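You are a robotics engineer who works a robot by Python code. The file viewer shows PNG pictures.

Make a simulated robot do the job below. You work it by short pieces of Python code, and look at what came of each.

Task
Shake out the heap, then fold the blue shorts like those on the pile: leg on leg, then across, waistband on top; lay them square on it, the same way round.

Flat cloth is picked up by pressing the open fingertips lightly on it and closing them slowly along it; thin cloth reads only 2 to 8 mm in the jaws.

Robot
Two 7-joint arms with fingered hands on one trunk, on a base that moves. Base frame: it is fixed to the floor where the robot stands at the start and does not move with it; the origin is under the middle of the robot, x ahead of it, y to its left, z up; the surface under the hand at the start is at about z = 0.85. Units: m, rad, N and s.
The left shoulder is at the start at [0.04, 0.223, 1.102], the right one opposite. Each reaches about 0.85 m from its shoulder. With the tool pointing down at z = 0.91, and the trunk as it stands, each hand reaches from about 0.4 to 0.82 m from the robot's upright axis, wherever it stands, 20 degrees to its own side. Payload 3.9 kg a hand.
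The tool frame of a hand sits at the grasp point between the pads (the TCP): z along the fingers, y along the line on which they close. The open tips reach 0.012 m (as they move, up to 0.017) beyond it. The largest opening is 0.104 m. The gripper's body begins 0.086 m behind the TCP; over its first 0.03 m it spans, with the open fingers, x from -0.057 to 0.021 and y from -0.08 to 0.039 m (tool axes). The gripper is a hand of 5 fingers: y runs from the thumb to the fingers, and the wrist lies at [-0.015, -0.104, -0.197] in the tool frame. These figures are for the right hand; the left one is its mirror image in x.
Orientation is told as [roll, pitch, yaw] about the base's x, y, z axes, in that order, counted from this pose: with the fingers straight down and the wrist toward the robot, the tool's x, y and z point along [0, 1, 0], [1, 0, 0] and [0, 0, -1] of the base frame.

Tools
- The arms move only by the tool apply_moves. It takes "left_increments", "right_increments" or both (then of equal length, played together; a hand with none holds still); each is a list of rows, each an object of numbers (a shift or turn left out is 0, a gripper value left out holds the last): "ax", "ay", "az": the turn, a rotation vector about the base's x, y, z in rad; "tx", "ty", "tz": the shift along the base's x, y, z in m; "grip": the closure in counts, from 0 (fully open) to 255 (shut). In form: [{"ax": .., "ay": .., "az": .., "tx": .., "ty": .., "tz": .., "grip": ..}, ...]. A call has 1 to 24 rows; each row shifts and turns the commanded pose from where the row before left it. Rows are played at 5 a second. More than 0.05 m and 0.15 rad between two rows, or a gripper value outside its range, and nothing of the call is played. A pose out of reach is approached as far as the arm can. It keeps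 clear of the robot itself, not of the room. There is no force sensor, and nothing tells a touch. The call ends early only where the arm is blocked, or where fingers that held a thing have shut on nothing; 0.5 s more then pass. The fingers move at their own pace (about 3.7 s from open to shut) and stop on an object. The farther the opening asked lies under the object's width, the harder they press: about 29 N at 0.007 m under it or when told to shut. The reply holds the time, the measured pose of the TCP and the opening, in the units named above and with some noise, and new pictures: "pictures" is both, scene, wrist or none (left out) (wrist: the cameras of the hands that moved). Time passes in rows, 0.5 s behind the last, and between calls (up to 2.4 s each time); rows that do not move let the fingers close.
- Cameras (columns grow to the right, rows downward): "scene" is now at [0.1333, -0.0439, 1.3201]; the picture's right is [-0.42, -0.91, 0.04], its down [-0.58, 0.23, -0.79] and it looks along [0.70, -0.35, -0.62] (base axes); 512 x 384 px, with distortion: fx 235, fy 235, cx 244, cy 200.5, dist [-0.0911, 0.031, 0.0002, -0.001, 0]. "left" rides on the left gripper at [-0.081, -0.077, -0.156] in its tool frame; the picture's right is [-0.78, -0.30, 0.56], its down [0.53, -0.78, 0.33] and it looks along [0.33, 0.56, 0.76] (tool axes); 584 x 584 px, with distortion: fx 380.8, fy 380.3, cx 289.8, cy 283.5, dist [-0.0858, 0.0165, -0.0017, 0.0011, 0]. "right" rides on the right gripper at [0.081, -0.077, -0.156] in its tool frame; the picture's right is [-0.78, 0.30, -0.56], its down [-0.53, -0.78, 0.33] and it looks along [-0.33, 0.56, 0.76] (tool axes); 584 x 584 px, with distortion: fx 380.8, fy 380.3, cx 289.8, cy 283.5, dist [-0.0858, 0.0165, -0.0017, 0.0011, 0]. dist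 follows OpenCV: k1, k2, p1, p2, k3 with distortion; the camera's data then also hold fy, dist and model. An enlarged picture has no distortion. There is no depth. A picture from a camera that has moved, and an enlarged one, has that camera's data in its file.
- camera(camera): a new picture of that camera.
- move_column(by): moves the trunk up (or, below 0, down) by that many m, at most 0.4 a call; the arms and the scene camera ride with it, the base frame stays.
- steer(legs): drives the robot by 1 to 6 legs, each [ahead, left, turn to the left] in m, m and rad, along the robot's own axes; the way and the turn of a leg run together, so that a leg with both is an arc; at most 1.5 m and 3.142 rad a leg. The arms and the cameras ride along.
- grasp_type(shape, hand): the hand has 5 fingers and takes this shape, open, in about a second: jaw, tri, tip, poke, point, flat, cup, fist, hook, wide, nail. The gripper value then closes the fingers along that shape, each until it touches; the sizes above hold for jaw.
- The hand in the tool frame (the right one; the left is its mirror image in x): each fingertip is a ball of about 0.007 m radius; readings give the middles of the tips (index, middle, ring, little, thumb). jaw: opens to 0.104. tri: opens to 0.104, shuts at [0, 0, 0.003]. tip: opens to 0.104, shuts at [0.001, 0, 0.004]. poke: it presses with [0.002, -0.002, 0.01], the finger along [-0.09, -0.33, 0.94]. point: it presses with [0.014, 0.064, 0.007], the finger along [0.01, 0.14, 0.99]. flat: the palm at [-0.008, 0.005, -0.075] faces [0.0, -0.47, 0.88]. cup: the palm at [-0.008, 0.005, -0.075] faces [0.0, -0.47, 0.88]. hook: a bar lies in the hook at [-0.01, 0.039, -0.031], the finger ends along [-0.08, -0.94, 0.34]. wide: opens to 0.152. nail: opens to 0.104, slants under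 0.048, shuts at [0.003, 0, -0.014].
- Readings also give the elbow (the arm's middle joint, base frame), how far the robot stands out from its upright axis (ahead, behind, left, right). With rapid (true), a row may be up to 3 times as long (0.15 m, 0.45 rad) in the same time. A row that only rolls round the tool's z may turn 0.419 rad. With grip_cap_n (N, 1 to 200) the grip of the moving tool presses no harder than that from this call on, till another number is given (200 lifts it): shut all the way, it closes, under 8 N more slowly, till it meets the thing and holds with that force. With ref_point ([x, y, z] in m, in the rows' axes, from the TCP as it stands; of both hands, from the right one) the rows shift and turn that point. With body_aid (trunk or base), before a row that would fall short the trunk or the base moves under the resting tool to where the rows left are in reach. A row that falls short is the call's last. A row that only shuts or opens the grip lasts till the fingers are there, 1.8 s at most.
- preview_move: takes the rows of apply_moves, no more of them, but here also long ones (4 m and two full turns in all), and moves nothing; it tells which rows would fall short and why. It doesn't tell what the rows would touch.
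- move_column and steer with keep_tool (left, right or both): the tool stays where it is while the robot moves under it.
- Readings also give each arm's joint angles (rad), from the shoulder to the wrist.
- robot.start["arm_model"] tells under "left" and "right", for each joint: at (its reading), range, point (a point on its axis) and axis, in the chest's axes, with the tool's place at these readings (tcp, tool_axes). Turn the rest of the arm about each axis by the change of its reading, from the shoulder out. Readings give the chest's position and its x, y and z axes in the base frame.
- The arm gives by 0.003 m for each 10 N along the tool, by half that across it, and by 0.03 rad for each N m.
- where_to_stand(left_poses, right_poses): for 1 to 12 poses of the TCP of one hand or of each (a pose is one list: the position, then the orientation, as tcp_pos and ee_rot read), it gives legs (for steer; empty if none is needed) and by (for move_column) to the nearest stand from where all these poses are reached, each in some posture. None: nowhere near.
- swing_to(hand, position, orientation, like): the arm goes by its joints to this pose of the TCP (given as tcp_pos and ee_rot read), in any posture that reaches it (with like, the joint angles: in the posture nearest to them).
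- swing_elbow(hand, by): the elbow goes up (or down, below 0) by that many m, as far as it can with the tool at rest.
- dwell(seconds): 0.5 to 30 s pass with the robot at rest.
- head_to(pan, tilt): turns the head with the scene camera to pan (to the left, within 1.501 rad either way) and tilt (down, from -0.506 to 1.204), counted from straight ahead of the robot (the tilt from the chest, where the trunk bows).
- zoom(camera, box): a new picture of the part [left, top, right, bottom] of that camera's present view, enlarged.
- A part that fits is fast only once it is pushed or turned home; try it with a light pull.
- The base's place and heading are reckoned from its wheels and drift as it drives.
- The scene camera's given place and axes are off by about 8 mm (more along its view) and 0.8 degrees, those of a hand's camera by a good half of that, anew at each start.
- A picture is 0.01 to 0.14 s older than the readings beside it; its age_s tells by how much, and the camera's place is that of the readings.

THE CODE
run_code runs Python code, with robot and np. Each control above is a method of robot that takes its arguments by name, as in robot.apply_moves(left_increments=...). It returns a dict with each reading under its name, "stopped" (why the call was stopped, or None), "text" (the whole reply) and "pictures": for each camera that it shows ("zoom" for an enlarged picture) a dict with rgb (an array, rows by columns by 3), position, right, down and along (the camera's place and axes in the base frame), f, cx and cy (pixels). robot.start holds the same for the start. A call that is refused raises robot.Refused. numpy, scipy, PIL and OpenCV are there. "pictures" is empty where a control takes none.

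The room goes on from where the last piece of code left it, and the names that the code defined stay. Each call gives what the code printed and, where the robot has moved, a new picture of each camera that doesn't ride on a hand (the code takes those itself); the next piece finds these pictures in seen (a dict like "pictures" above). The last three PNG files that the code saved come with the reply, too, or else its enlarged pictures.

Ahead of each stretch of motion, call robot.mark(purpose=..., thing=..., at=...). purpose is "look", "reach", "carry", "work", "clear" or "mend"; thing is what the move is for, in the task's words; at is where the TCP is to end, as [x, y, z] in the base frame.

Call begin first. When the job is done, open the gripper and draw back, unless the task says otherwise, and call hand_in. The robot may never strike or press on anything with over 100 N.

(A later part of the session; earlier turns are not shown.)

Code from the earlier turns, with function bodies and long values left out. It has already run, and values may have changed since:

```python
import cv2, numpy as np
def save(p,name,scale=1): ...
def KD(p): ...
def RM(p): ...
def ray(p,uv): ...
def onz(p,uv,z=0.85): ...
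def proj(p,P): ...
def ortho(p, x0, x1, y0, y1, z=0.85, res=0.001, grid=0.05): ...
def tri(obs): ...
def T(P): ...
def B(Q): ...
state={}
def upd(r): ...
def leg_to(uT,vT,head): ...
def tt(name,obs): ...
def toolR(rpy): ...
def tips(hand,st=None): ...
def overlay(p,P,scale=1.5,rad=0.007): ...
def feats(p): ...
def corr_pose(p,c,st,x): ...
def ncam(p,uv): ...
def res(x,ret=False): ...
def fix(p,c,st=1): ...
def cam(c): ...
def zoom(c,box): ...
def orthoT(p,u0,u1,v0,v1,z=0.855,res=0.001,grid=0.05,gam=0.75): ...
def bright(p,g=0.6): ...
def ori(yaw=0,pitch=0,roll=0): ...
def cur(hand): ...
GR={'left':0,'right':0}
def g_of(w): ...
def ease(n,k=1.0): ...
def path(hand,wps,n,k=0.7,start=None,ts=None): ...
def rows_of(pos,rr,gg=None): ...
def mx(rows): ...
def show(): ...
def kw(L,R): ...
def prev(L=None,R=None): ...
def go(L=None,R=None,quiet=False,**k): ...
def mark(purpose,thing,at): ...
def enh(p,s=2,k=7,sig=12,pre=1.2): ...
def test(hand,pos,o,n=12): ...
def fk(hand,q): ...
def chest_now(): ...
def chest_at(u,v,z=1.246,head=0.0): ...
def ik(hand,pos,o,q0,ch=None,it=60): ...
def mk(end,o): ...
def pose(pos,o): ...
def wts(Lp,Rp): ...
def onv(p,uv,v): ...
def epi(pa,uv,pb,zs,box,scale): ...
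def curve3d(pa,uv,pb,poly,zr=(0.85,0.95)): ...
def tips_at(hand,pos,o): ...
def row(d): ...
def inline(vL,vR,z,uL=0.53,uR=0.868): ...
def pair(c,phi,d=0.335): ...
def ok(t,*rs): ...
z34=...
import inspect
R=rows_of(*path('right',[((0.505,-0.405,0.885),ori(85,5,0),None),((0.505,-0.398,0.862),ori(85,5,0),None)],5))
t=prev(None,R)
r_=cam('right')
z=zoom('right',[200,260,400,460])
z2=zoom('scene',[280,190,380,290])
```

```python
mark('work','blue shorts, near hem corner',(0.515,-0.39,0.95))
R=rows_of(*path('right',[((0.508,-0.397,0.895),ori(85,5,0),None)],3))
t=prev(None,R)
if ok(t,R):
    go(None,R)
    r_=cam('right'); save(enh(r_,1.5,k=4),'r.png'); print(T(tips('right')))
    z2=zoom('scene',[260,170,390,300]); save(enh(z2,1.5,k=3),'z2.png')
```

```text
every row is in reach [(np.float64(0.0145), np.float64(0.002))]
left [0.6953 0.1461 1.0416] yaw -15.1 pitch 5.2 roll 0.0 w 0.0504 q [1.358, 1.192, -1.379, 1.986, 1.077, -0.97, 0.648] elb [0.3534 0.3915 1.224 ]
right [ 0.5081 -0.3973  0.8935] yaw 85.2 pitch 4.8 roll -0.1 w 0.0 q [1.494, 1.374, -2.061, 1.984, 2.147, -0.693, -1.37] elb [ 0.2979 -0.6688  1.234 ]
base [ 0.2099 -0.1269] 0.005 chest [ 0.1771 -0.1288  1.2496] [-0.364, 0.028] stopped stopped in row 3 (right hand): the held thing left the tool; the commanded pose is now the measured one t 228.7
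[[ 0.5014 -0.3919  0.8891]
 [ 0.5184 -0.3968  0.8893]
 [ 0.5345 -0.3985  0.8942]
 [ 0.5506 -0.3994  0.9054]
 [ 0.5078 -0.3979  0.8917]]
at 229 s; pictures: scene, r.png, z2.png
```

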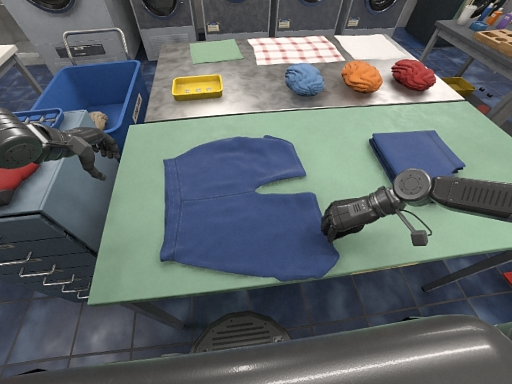

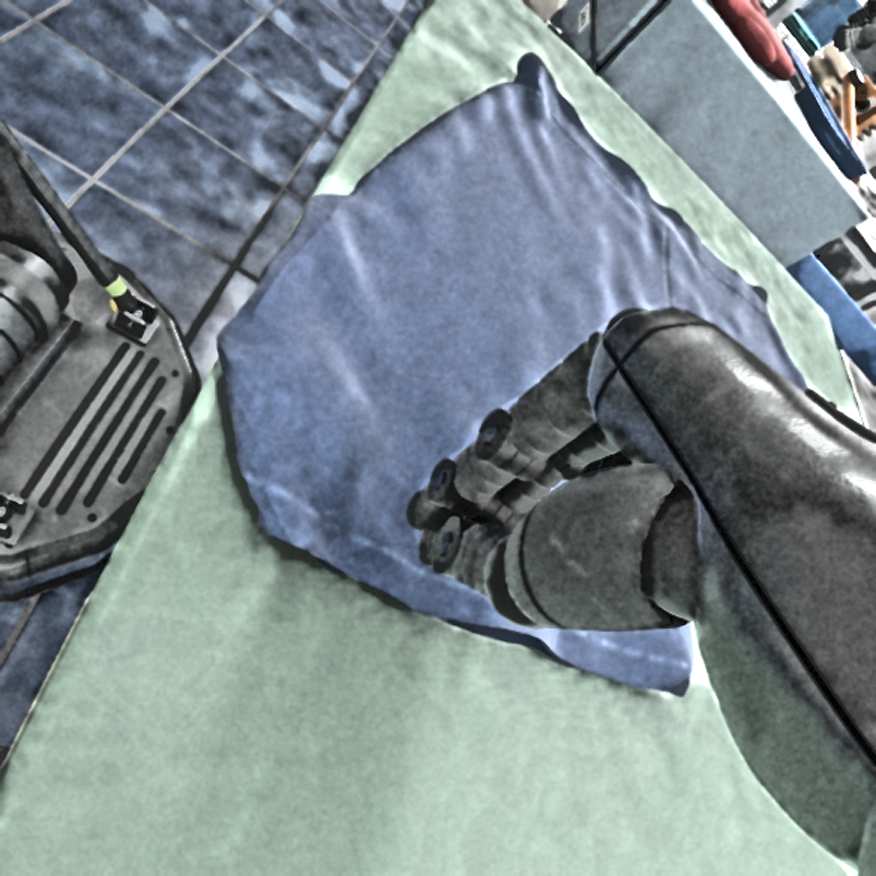

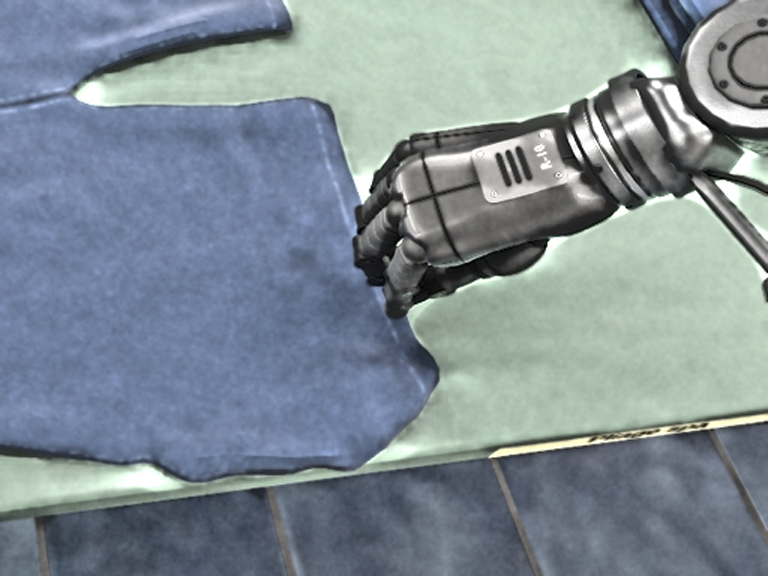

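```python
print(np.array(state['left_fingertips']),state['left_gripper_width'] if 'left_gripper_width' in state else [k for k in state])
print(np.array(state['right_fingertips']))
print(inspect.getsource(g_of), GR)
z=zoom('scene',[130,100,370,300])
o=orthoT(z,0.38,0.8,-0.55,-0.1,res=0.0006); save(o,'o.png')
r_=cam('right'); o=orthoT(r_,0.38,0.8,-0.55,-0.1,res=0.0006); save(o,'o2.png')
```

```text
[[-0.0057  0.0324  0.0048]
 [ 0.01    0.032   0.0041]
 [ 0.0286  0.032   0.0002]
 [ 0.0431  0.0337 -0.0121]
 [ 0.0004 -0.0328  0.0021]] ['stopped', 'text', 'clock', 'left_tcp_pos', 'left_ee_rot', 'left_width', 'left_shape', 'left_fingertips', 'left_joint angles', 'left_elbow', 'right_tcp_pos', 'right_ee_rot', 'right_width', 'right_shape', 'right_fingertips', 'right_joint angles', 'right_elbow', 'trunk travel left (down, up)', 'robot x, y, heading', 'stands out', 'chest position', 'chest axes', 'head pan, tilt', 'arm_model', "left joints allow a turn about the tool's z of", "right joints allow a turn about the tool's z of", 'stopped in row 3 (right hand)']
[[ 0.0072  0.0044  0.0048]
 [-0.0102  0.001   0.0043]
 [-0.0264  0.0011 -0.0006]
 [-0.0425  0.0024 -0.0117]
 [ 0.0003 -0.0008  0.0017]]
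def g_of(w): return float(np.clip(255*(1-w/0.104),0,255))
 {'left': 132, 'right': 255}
at 230 s; pictures: o.png, o2.png
```

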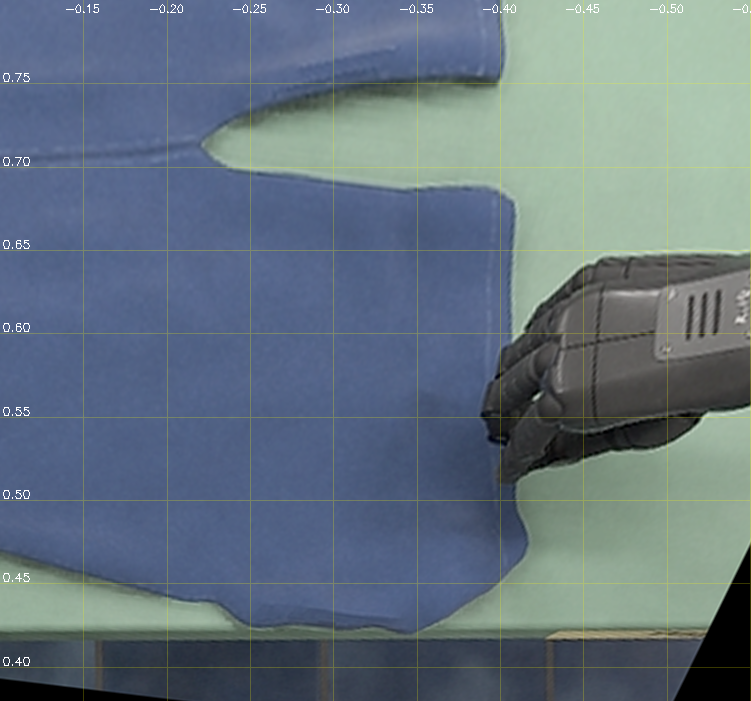

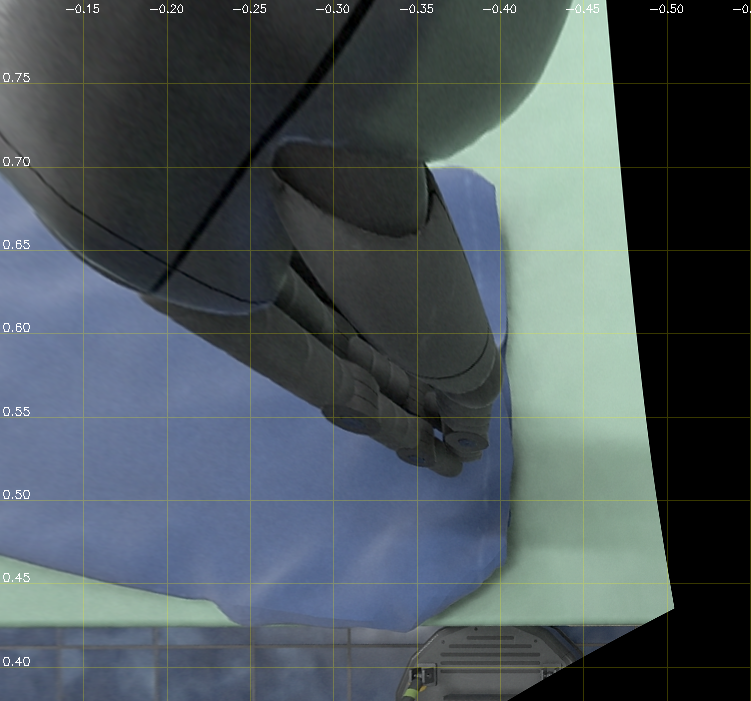

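```python
mark('mend','blue shorts, near hem corner',(0.505,-0.368,0.861))
go(None,[dict(grip=g_of(0.055))],quiet=True)
R=rows_of(*path('right',[((0.506,-0.372,0.88),ori(85,4,0),None),((0.505,-0.368,0.8605),ori(85,4,0),None)],4))
t=prev(None,R)
if ok(t,R):
    go(None,R)
    r_=cam('right'); save(enh(r_,1.5,k=4),'r.png'); print(T(tips('right')))
```

```text
every row is in reach [(np.float64(0.0155), np.float64(0.009))]
left [0.6941 0.147  1.0418] yaw -15.1 pitch 5.3 roll -0.1 w 0.0504 q [1.358, 1.192, -1.379, 1.986, 1.077, -0.969, 0.648] elb [0.3534 0.3915 1.224 ]
right [ 0.5049 -0.3673  0.8655] yaw 85.1 pitch 3.4 roll -0.3 w 0.0555 q [1.429, 1.274, -2.087, 1.997, 2.04, -0.56, -1.26] elb [ 0.3276 -0.6595  1.224 ]
base [ 0.2098 -0.1269] 0.005 chest [ 0.1757 -0.1277  1.2497] [-0.364, 0.028] stopped None t 232.2
[[ 0.5014 -0.3316  0.8633]
 [ 0.5187 -0.3347  0.863 ]
 [ 0.5351 -0.335   0.8672]
 [ 0.5494 -0.3342  0.8804]
 [ 0.5013 -0.4032  0.8616]]
at 232 s; pictures: scene, r.png
```

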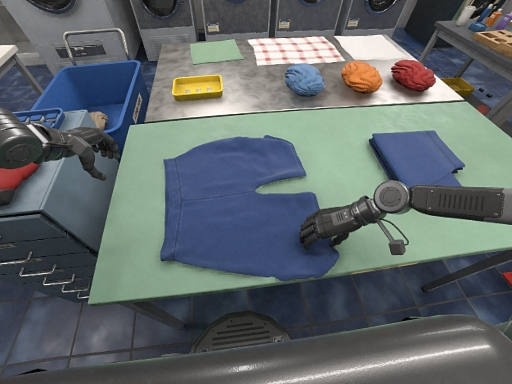

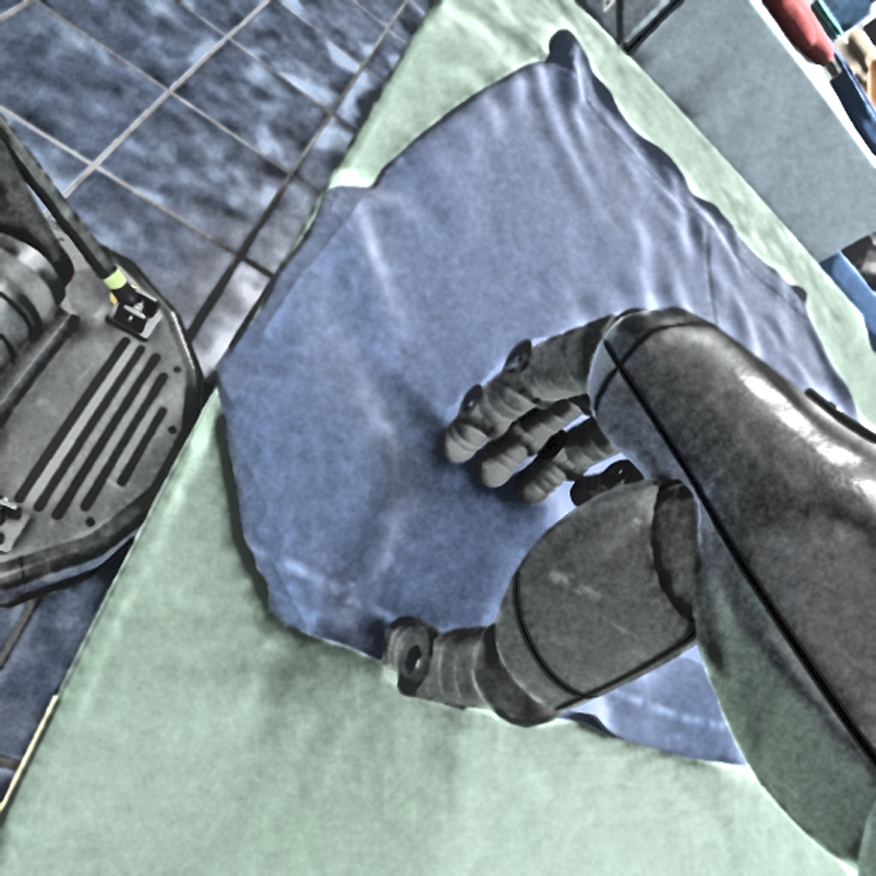

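```python
p0=np.array([0.505,-0.368,0.8605])
R=rows_of(*path('right',[(p0,ori(85,6,0),205)],6,k=0.0,start=(p0,ori(85,4,0)))) if False else [dict(grip=g) for g in (134,148,162,176,190,204)]
go(None,R)
z=zoom('right',[180,240,440,500]); save(enh(z,1.5,k=3),'z.png'); print(T(tips('right')))
```

```text
left [0.6949 0.1469 1.0416] yaw -15.0 pitch 5.2 roll -0.1 w 0.0504 q [1.358, 1.192, -1.379, 1.986, 1.077, -0.97, 0.648] elb [0.3534 0.3915 1.224 ]
right [ 0.5053 -0.3665  0.8638] yaw 85.1 pitch 3.9 roll -0.2 w 0.0204 q [1.419, 1.272, -2.08, 1.991, 2.058, -0.557, -1.279] elb [ 0.3277 -0.6595  1.223 ]
base [ 0.2099 -0.1269] 0.005 chest [ 0.1767 -0.1279  1.2496] [-0.364, 0.028] stopped None t 235.5
[[ 0.5003 -0.3495  0.8612]
 [ 0.5178 -0.3502  0.8612]
 [ 0.5349 -0.3517  0.8654]
 [ 0.5496 -0.3503  0.8771]
 [ 0.5042 -0.3794  0.862 ]]
at 236 s; pictures: scene, z.png
```

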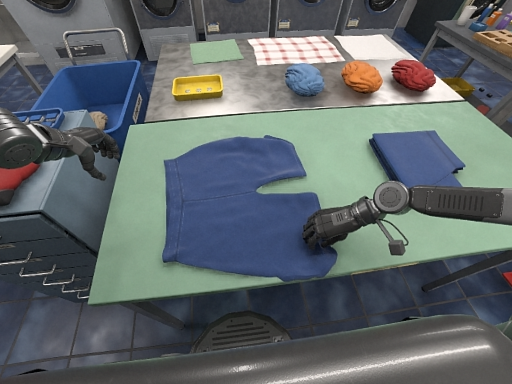

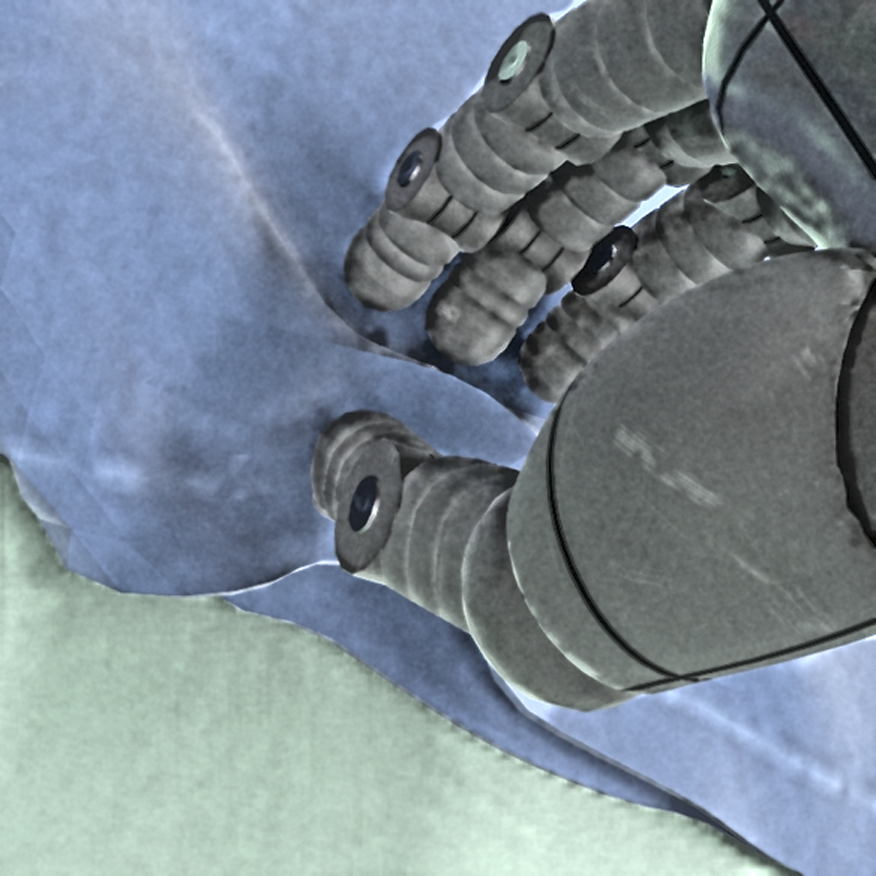

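```python
go(None,[dict(grip=g) for g in (218,232,255)])
z=zoom('right',[180,240,440,500]); save(enh(z,1.5,k=3),'z.png'); print(T(tips('right')))
```

```text
left [0.6949 0.1468 1.0416] yaw -15.0 pitch 5.2 roll -0.1 w 0.0504 q [1.358, 1.192, -1.379, 1.986, 1.077, -0.97, 0.648] elb [0.3534 0.3915 1.224 ]
right [ 0.5048 -0.3666  0.8634] yaw 85.2 pitch 4.0 roll -0.1 w 0.0057 q [1.417, 1.272, -2.08, 1.99, 2.063, -0.557, -1.285] elb [ 0.3277 -0.6595  1.223 ]
base [ 0.2099 -0.1269] 0.005 chest [ 0.1766 -0.128   1.2496] [-0.364, 0.028] stopped None t 237.6
[[ 0.5023 -0.3557  0.861 ]
 [ 0.5179 -0.3582  0.861 ]
 [ 0.5324 -0.3626  0.8639]
 [ 0.5477 -0.3642  0.8757]
 [ 0.5045 -0.3698  0.863 ]]
at 238 s; pictures: scene, z.png
```

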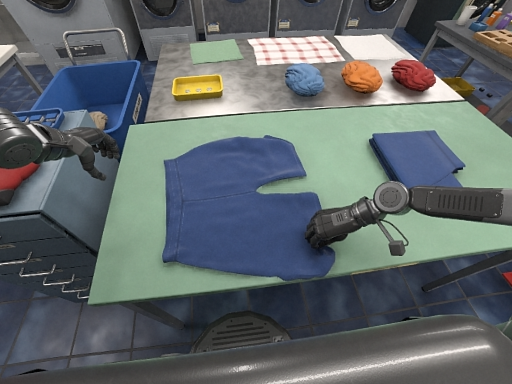

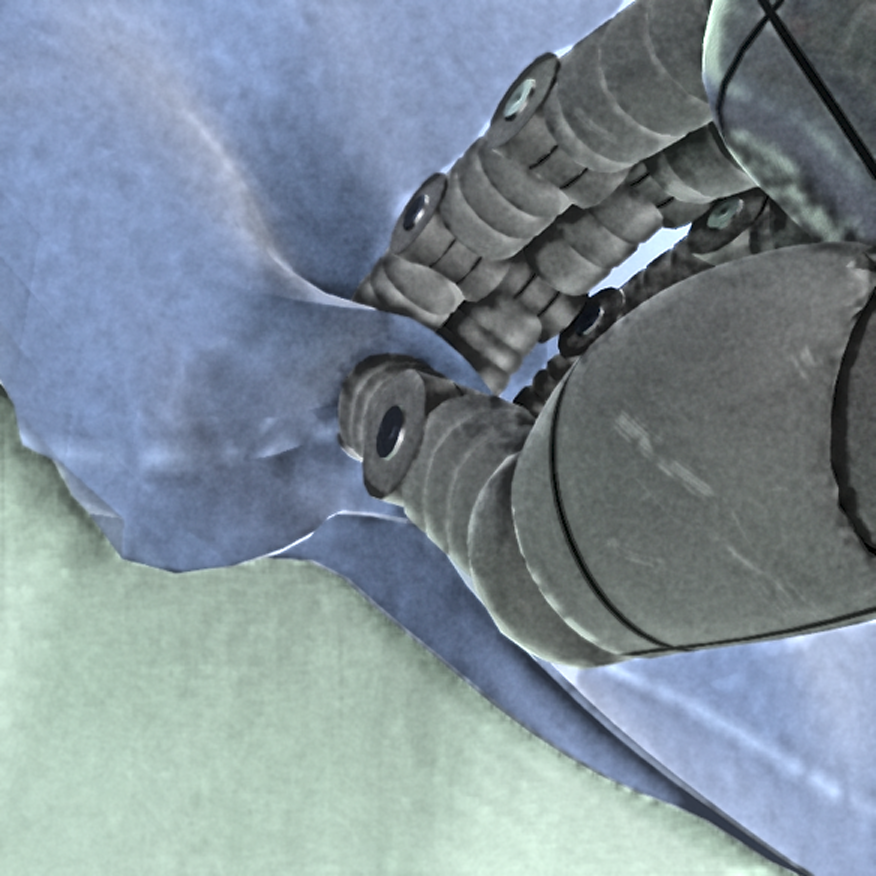

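```python
mark('work','blue shorts, near hem corner',(0.525,-0.36,0.965))
R=rows_of(*path('right',[((0.510,-0.368,0.91),ori(85,4,0),None),((0.525,-0.36,0.965),ori(85,4,0),None)],6))
t=prev(None,R)
if ok(t,R):
    go(None,R)
    r_=cam('right'); save(enh(r_,1.5,k=4),'r.png'); print(T(tips('right')))
    z2=zoom('scene',[230,150,400,310]); save(enh(z2,1.5,k=3),'z2.png')
```

```text
every row is in reach [(np.float64(0.0234), np.float64(0.002))]
left [0.6955 0.1463 1.0413] yaw -15.1 pitch 5.1 roll -0.0 w 0.0504 q [1.356, 1.192, -1.379, 1.984, 1.077, -0.969, 0.648] elb [0.3534 0.3915 1.224 ]
right [ 0.5248 -0.3613  0.9629] yaw 84.8 pitch 3.8 roll 0.0 w 0.0027 q [1.658, 1.342, -2.005, 2.094, 2.049, -0.785, -1.058] elb [ 0.3102 -0.6669  1.25  ]
base [ 0.2099 -0.1269] 0.005 chest [ 0.1775 -0.1285  1.2501] [-0.364, 0.028] stopped None t 239.3
[[ 0.5229 -0.3508  0.9597]
 [ 0.5371 -0.3551  0.9596]
 [ 0.5532 -0.3597  0.9618]
 [ 0.5683 -0.3613  0.9753]
 [ 0.5243 -0.366   0.9616]]
at 240 s; pictures: scene, r.png, z2.png
```

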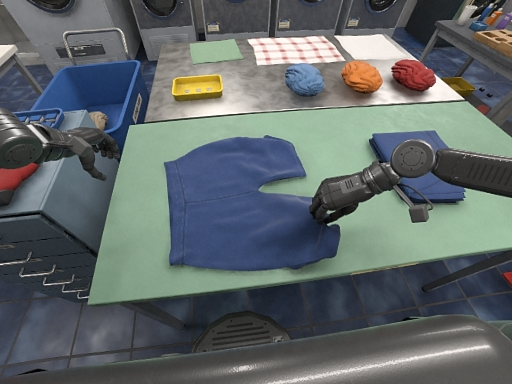

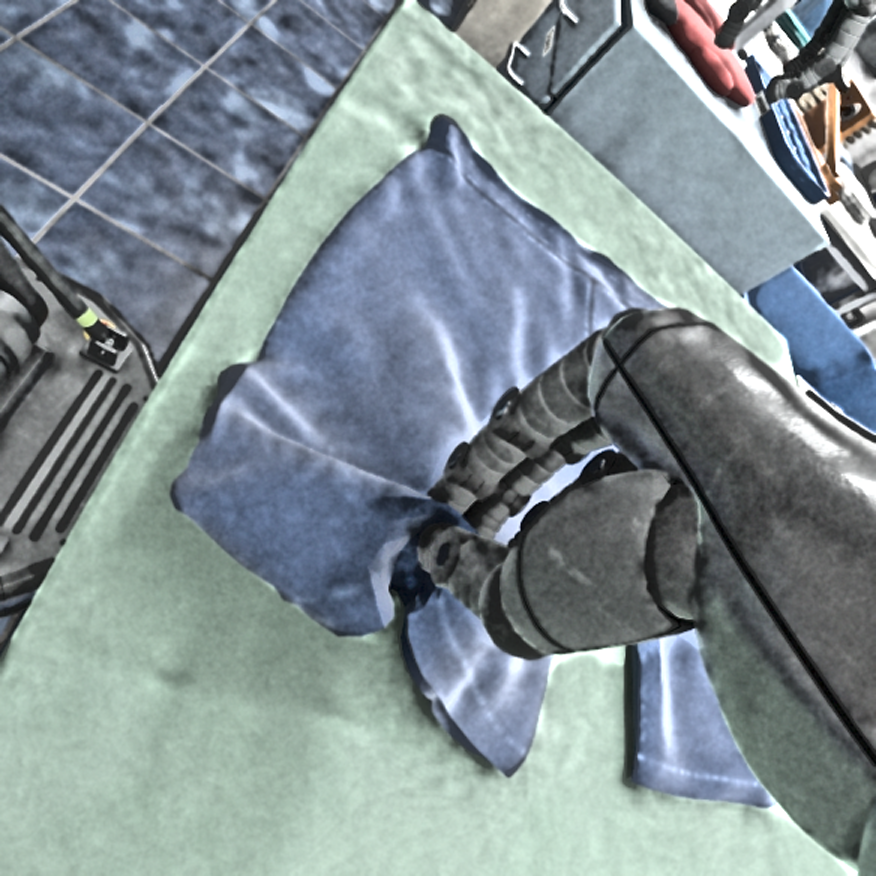

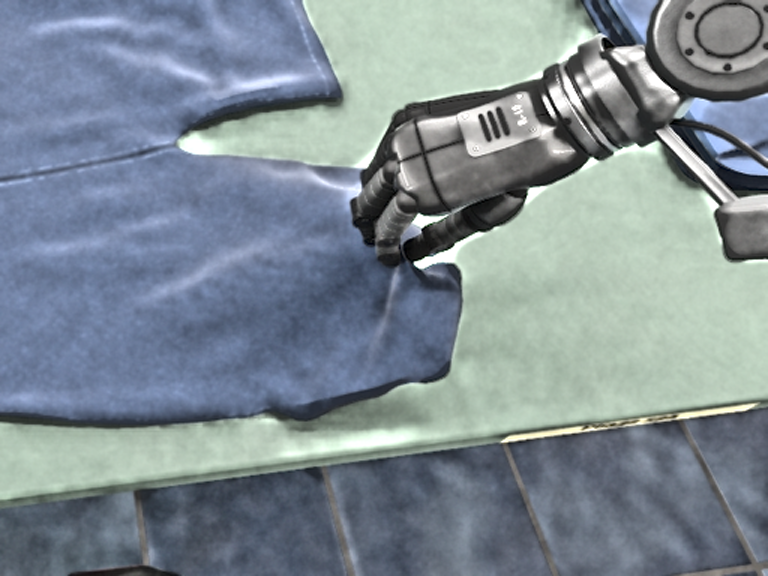

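```python
za=zoom('right',[90,220,330,460]); save(enh(za,1.7,k=4),'z.png')
zb=zoom('scene',[275,195,360,280]); save(enh(zb,1.7,k=4),'z2.png')
zc=cam('left'); save(enh(zc,1.5,k=3),'l.png')
```

```text
at 240 s; pictures: z.png, z2.png, l.png
```

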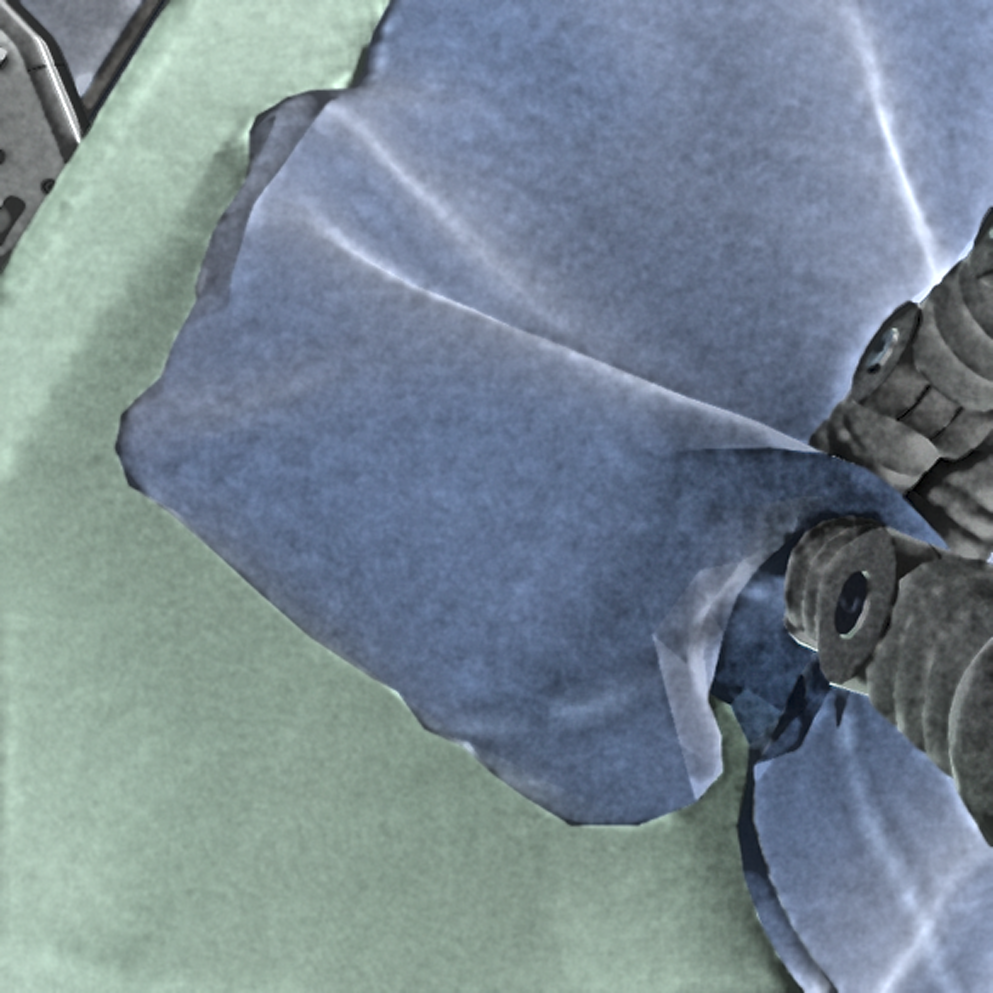

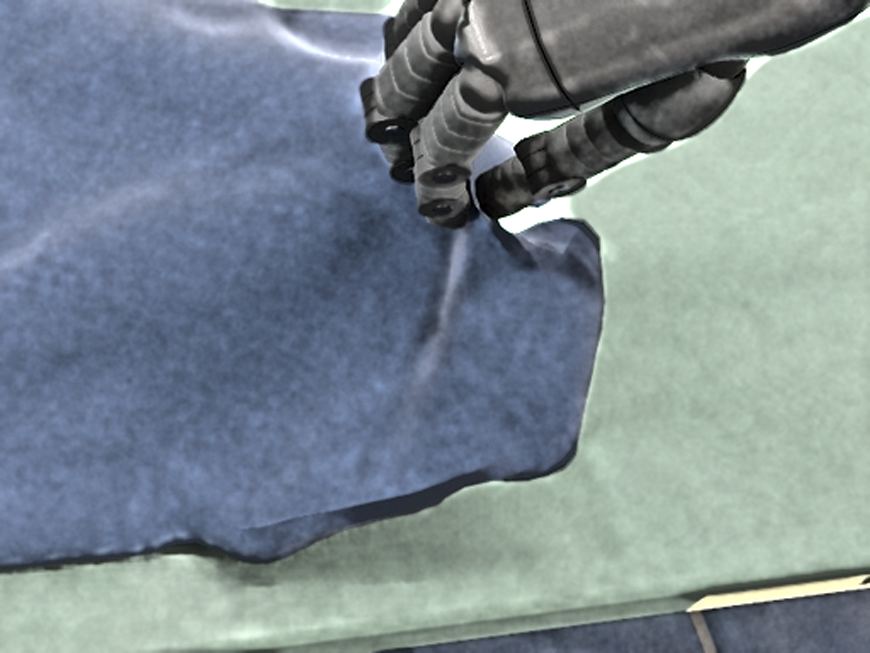

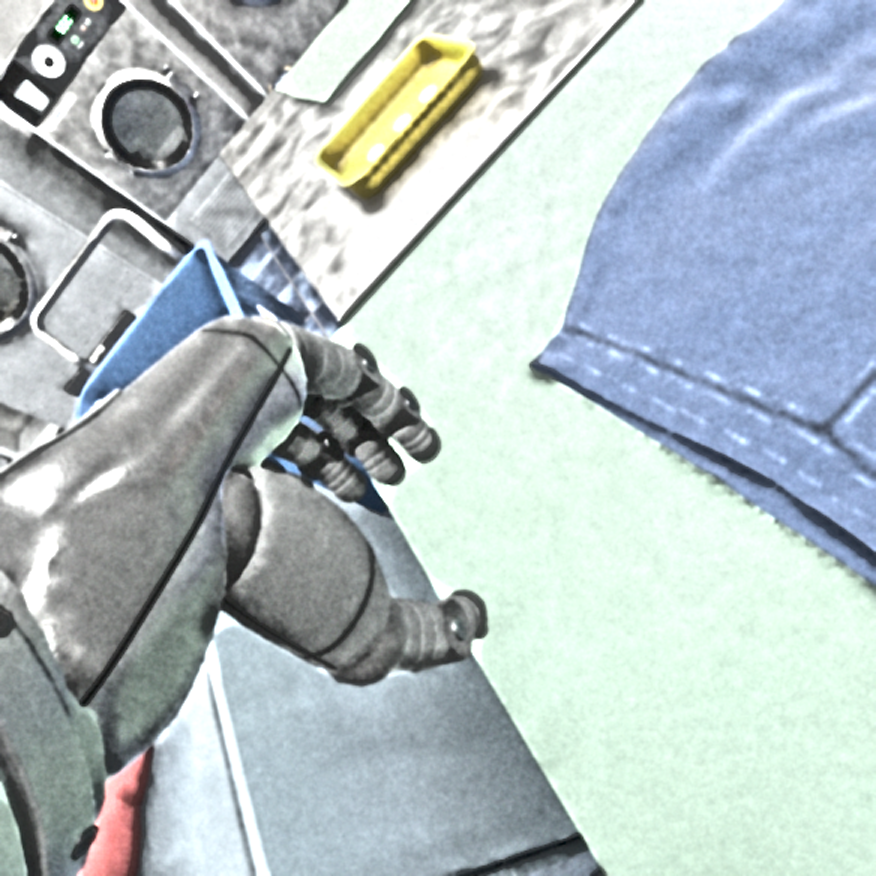

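```python
tt('A',[(za,(122,450),1.7),(zb,(572,462),1.7)])
tt('B',[(za,(640,820),1.7),(zb,(592,232),1.7)])
tt('notch',[(za,(350,88),1.7),(zb,(185,542),1.7)])
tt('bulge',[(za,(255,122),1.7),(zb,(262,560),1.7)])
print(T(za['position']),T(zb['position']),T(zc['position']))
```

```text
A [ 0.448  -0.3724  0.9306] [0.0013 0.0013]
B [ 0.512  -0.3951  0.9528] [0.0004 0.0004]
notch [ 0.4595 -0.2643  0.8588] [0.0005 0.0005]
bulge [ 0.4474 -0.2866  0.868 ] [0.0004 0.0004]
[ 0.4379 -0.436   1.1045] [ 0.2754 -0.1373  1.4492] [0.5816 0.0894 1.1936]
at 240 s; pictures: none, as the robot has not moved
```

```python
mark('look','blue shorts, tucked near hem corner',(0.525,-0.36,0.975))
for o_ in (ori(85,50,0),ori(75,50,0),ori(70,45,0)):
    print(test('right',(0.525,-0.36,0.975),o_,8))
R=rows_of(*path('right',[((0.525,-0.36,0.975),ori(85,48,0),None)],8))
t=prev(None,R)
if ok(t,R):
    go(None,R)
    r_=cam('right'); save(enh(r_,1.5,k=4),'r.png')
    z2=zoom('scene',[230,150,400,310]); save(enh(z2,1.5,k=3),'z2.png')
```

```text
every row is in reach
every row is in reach
every row is in reach
every row is in reach [(np.float64(0.0021), np.float64(0.132))]
left [0.6953 0.1461 1.0416] yaw -15.1 pitch 5.2 roll 0.0 w 0.0504 q [1.358, 1.192, -1.379, 1.986, 1.077, -0.97, 0.648] elb [0.3534 0.3915 1.224 ]
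right [ 0.5253 -0.3605  0.9746] yaw 85.2 pitch 48.2 roll -0.1 w 0.0 q [0.229, 1.279, -0.695, 1.733, 2.857, -1.114, -1.96] elb [ 0.2568 -0.6612  1.149 ]
base [ 0.2099 -0.1269] 0.005 chest [ 0.1772 -0.1289  1.2495] [-0.364, 0.028] stopped None t 242.3
at 243 s; pictures: scene, r.png, z2.png
```

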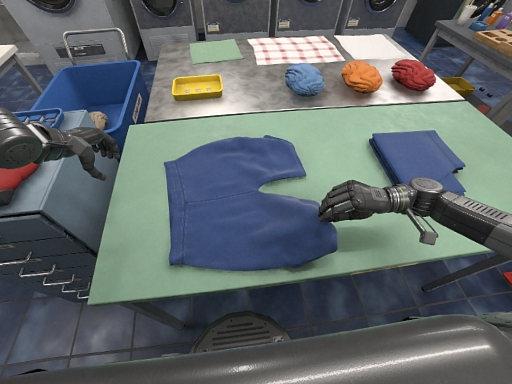

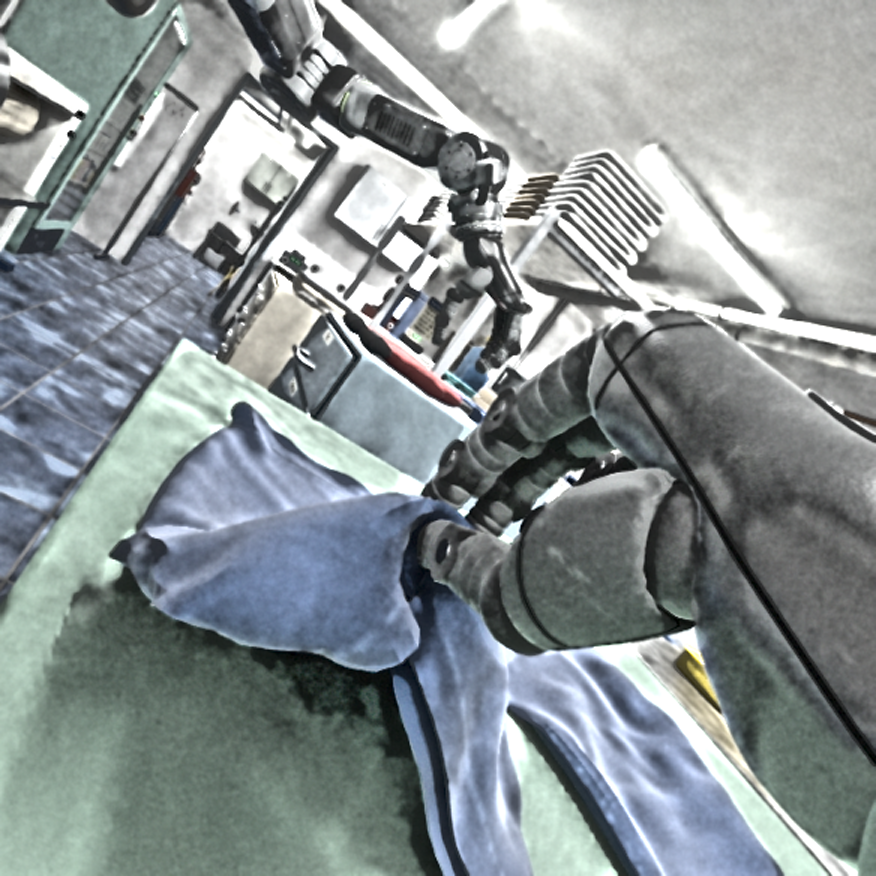

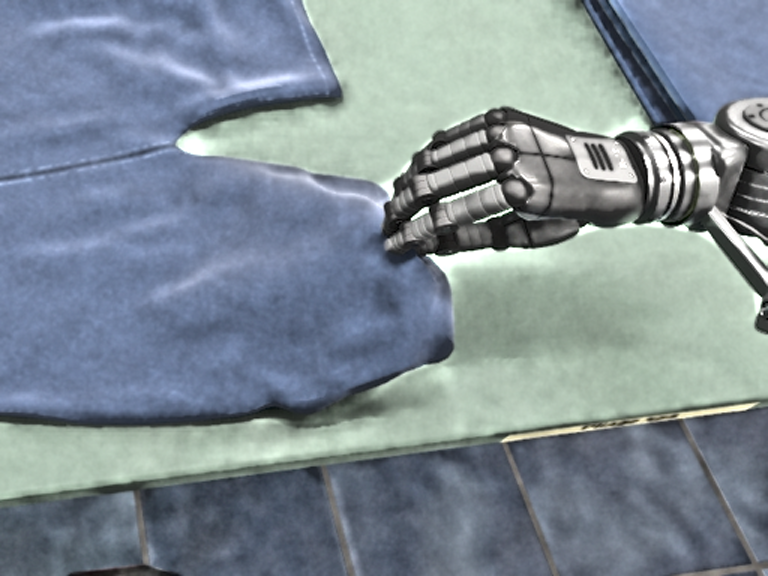

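```python
za=zoom('right',[60,290,330,560]); save(enh(za,1.8,k=4),'z.png')
za2=zoom('right',[190,320,320,480]); a=za2['rgb'].astype(np.float32); a=255*np.clip(a/110.,0,1)**0.6; save(a,'z2.png',1.6)
```

```text
at 243 s; pictures: z.png, z2.png
```

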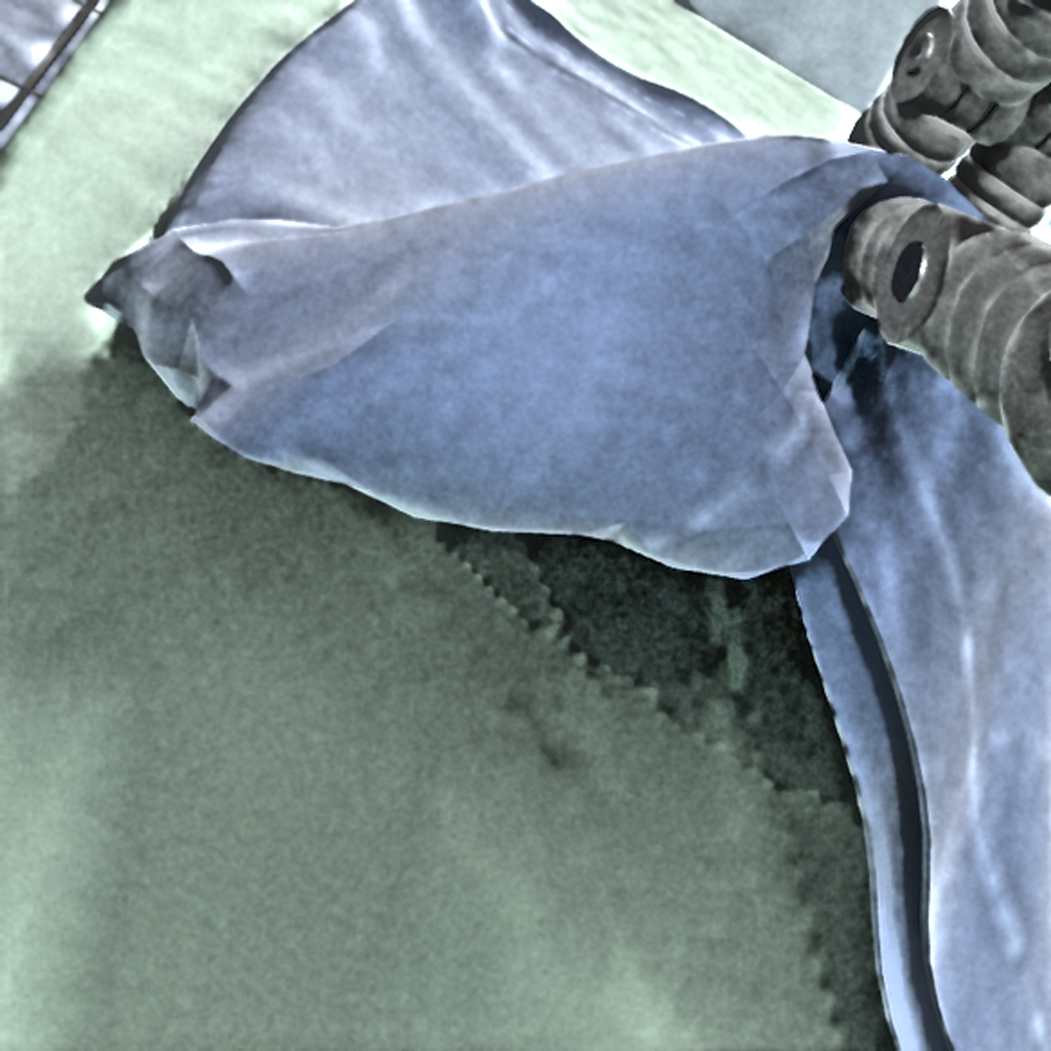

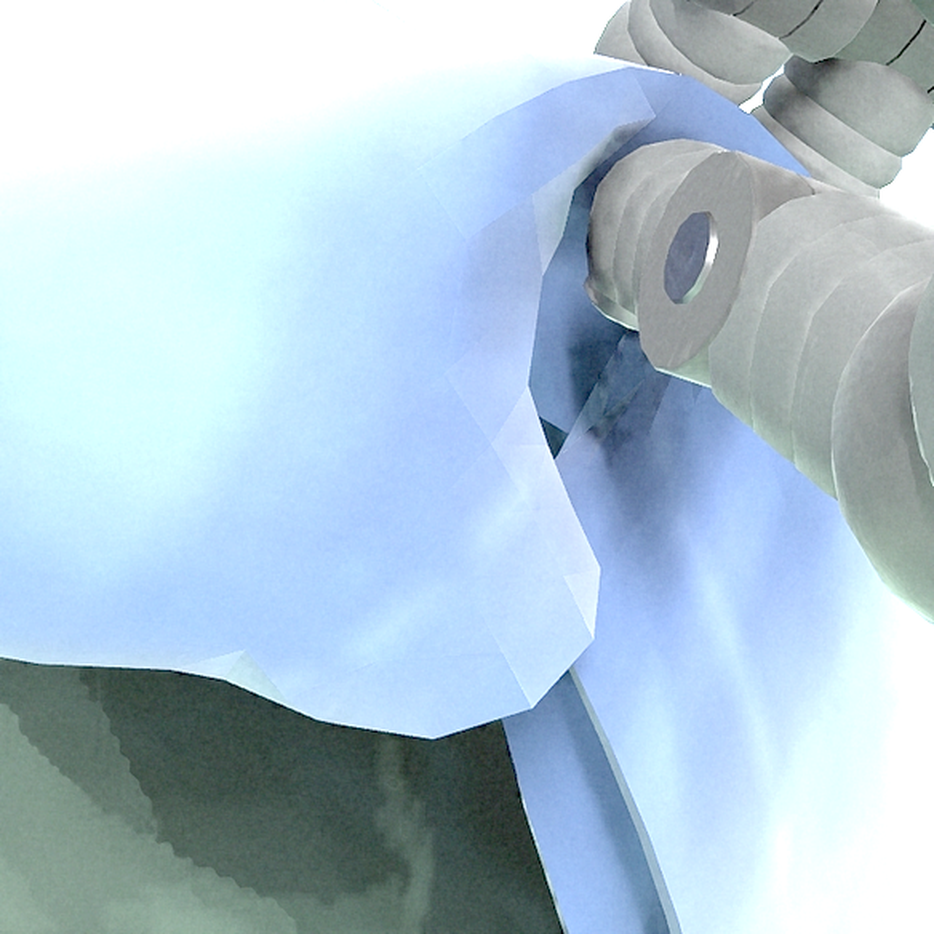

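```python
save(enh(z34,1.8,k=4),'a.png')
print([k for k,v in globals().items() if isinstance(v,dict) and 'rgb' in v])
```

```text
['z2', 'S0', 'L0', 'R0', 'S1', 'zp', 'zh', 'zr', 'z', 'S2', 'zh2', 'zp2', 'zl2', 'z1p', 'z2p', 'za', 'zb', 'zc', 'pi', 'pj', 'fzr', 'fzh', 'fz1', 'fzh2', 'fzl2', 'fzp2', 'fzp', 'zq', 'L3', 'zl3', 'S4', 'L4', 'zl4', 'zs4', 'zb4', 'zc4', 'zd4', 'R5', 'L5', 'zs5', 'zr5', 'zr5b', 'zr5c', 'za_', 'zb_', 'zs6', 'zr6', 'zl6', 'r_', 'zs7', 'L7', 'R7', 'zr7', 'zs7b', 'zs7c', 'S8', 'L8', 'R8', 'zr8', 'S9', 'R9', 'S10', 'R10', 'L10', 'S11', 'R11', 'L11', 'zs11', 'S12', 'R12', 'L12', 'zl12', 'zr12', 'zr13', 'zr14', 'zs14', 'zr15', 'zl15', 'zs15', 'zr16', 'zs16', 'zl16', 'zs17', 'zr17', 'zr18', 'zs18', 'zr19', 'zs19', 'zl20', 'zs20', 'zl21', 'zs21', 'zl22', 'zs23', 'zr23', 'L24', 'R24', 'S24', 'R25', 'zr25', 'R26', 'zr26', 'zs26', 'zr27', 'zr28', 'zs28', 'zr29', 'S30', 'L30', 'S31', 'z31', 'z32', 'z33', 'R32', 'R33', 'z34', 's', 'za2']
at 243 s; pictures: a.png
```

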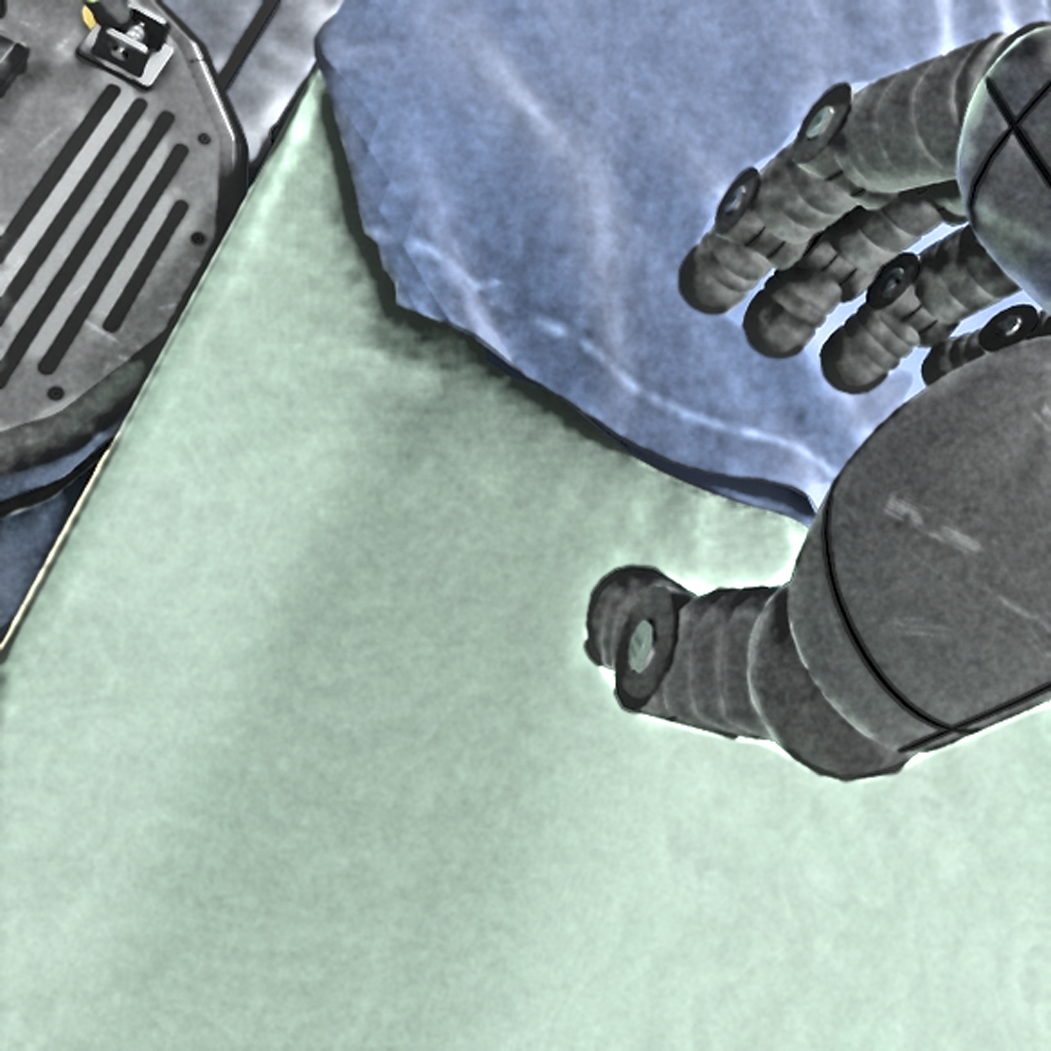

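```python
def sheet(names,w=500,cols=3):
    ims=[]
    for n in names:
        a=globals()[n]['rgb']; a=(255*(a/255.)**0.7).astype(np.uint8); h=int(a.shape[0]*w/a.shape[1]); a=cv2.resize(a,(w,h),interpolation=cv2.INTER_CUBIC)
        c=np.zeros((w,w,3),np.uint8); c[:min(h,w)]=a[:w]; cv2.putText(c,n,(5,20),0,0.7,(255,255,0),2); ims.append(c)
    while len(ims)%cols: ims.append(np.zeros_like(ims[0]))
    return np.vstack([np.hstack(ims[i:i+cols]) for i in range(0,len(ims),cols)])
save(sheet(['S24','L24','R24','zs26','zs28','S30','L30','S31','R25']),'a.png')
save(sheet(['S8','S9','S10','S11','S12','zs11','zs14','zs19','zs23']),'b.png')
```

```text
at 243 s; pictures: a.png, b.png
```

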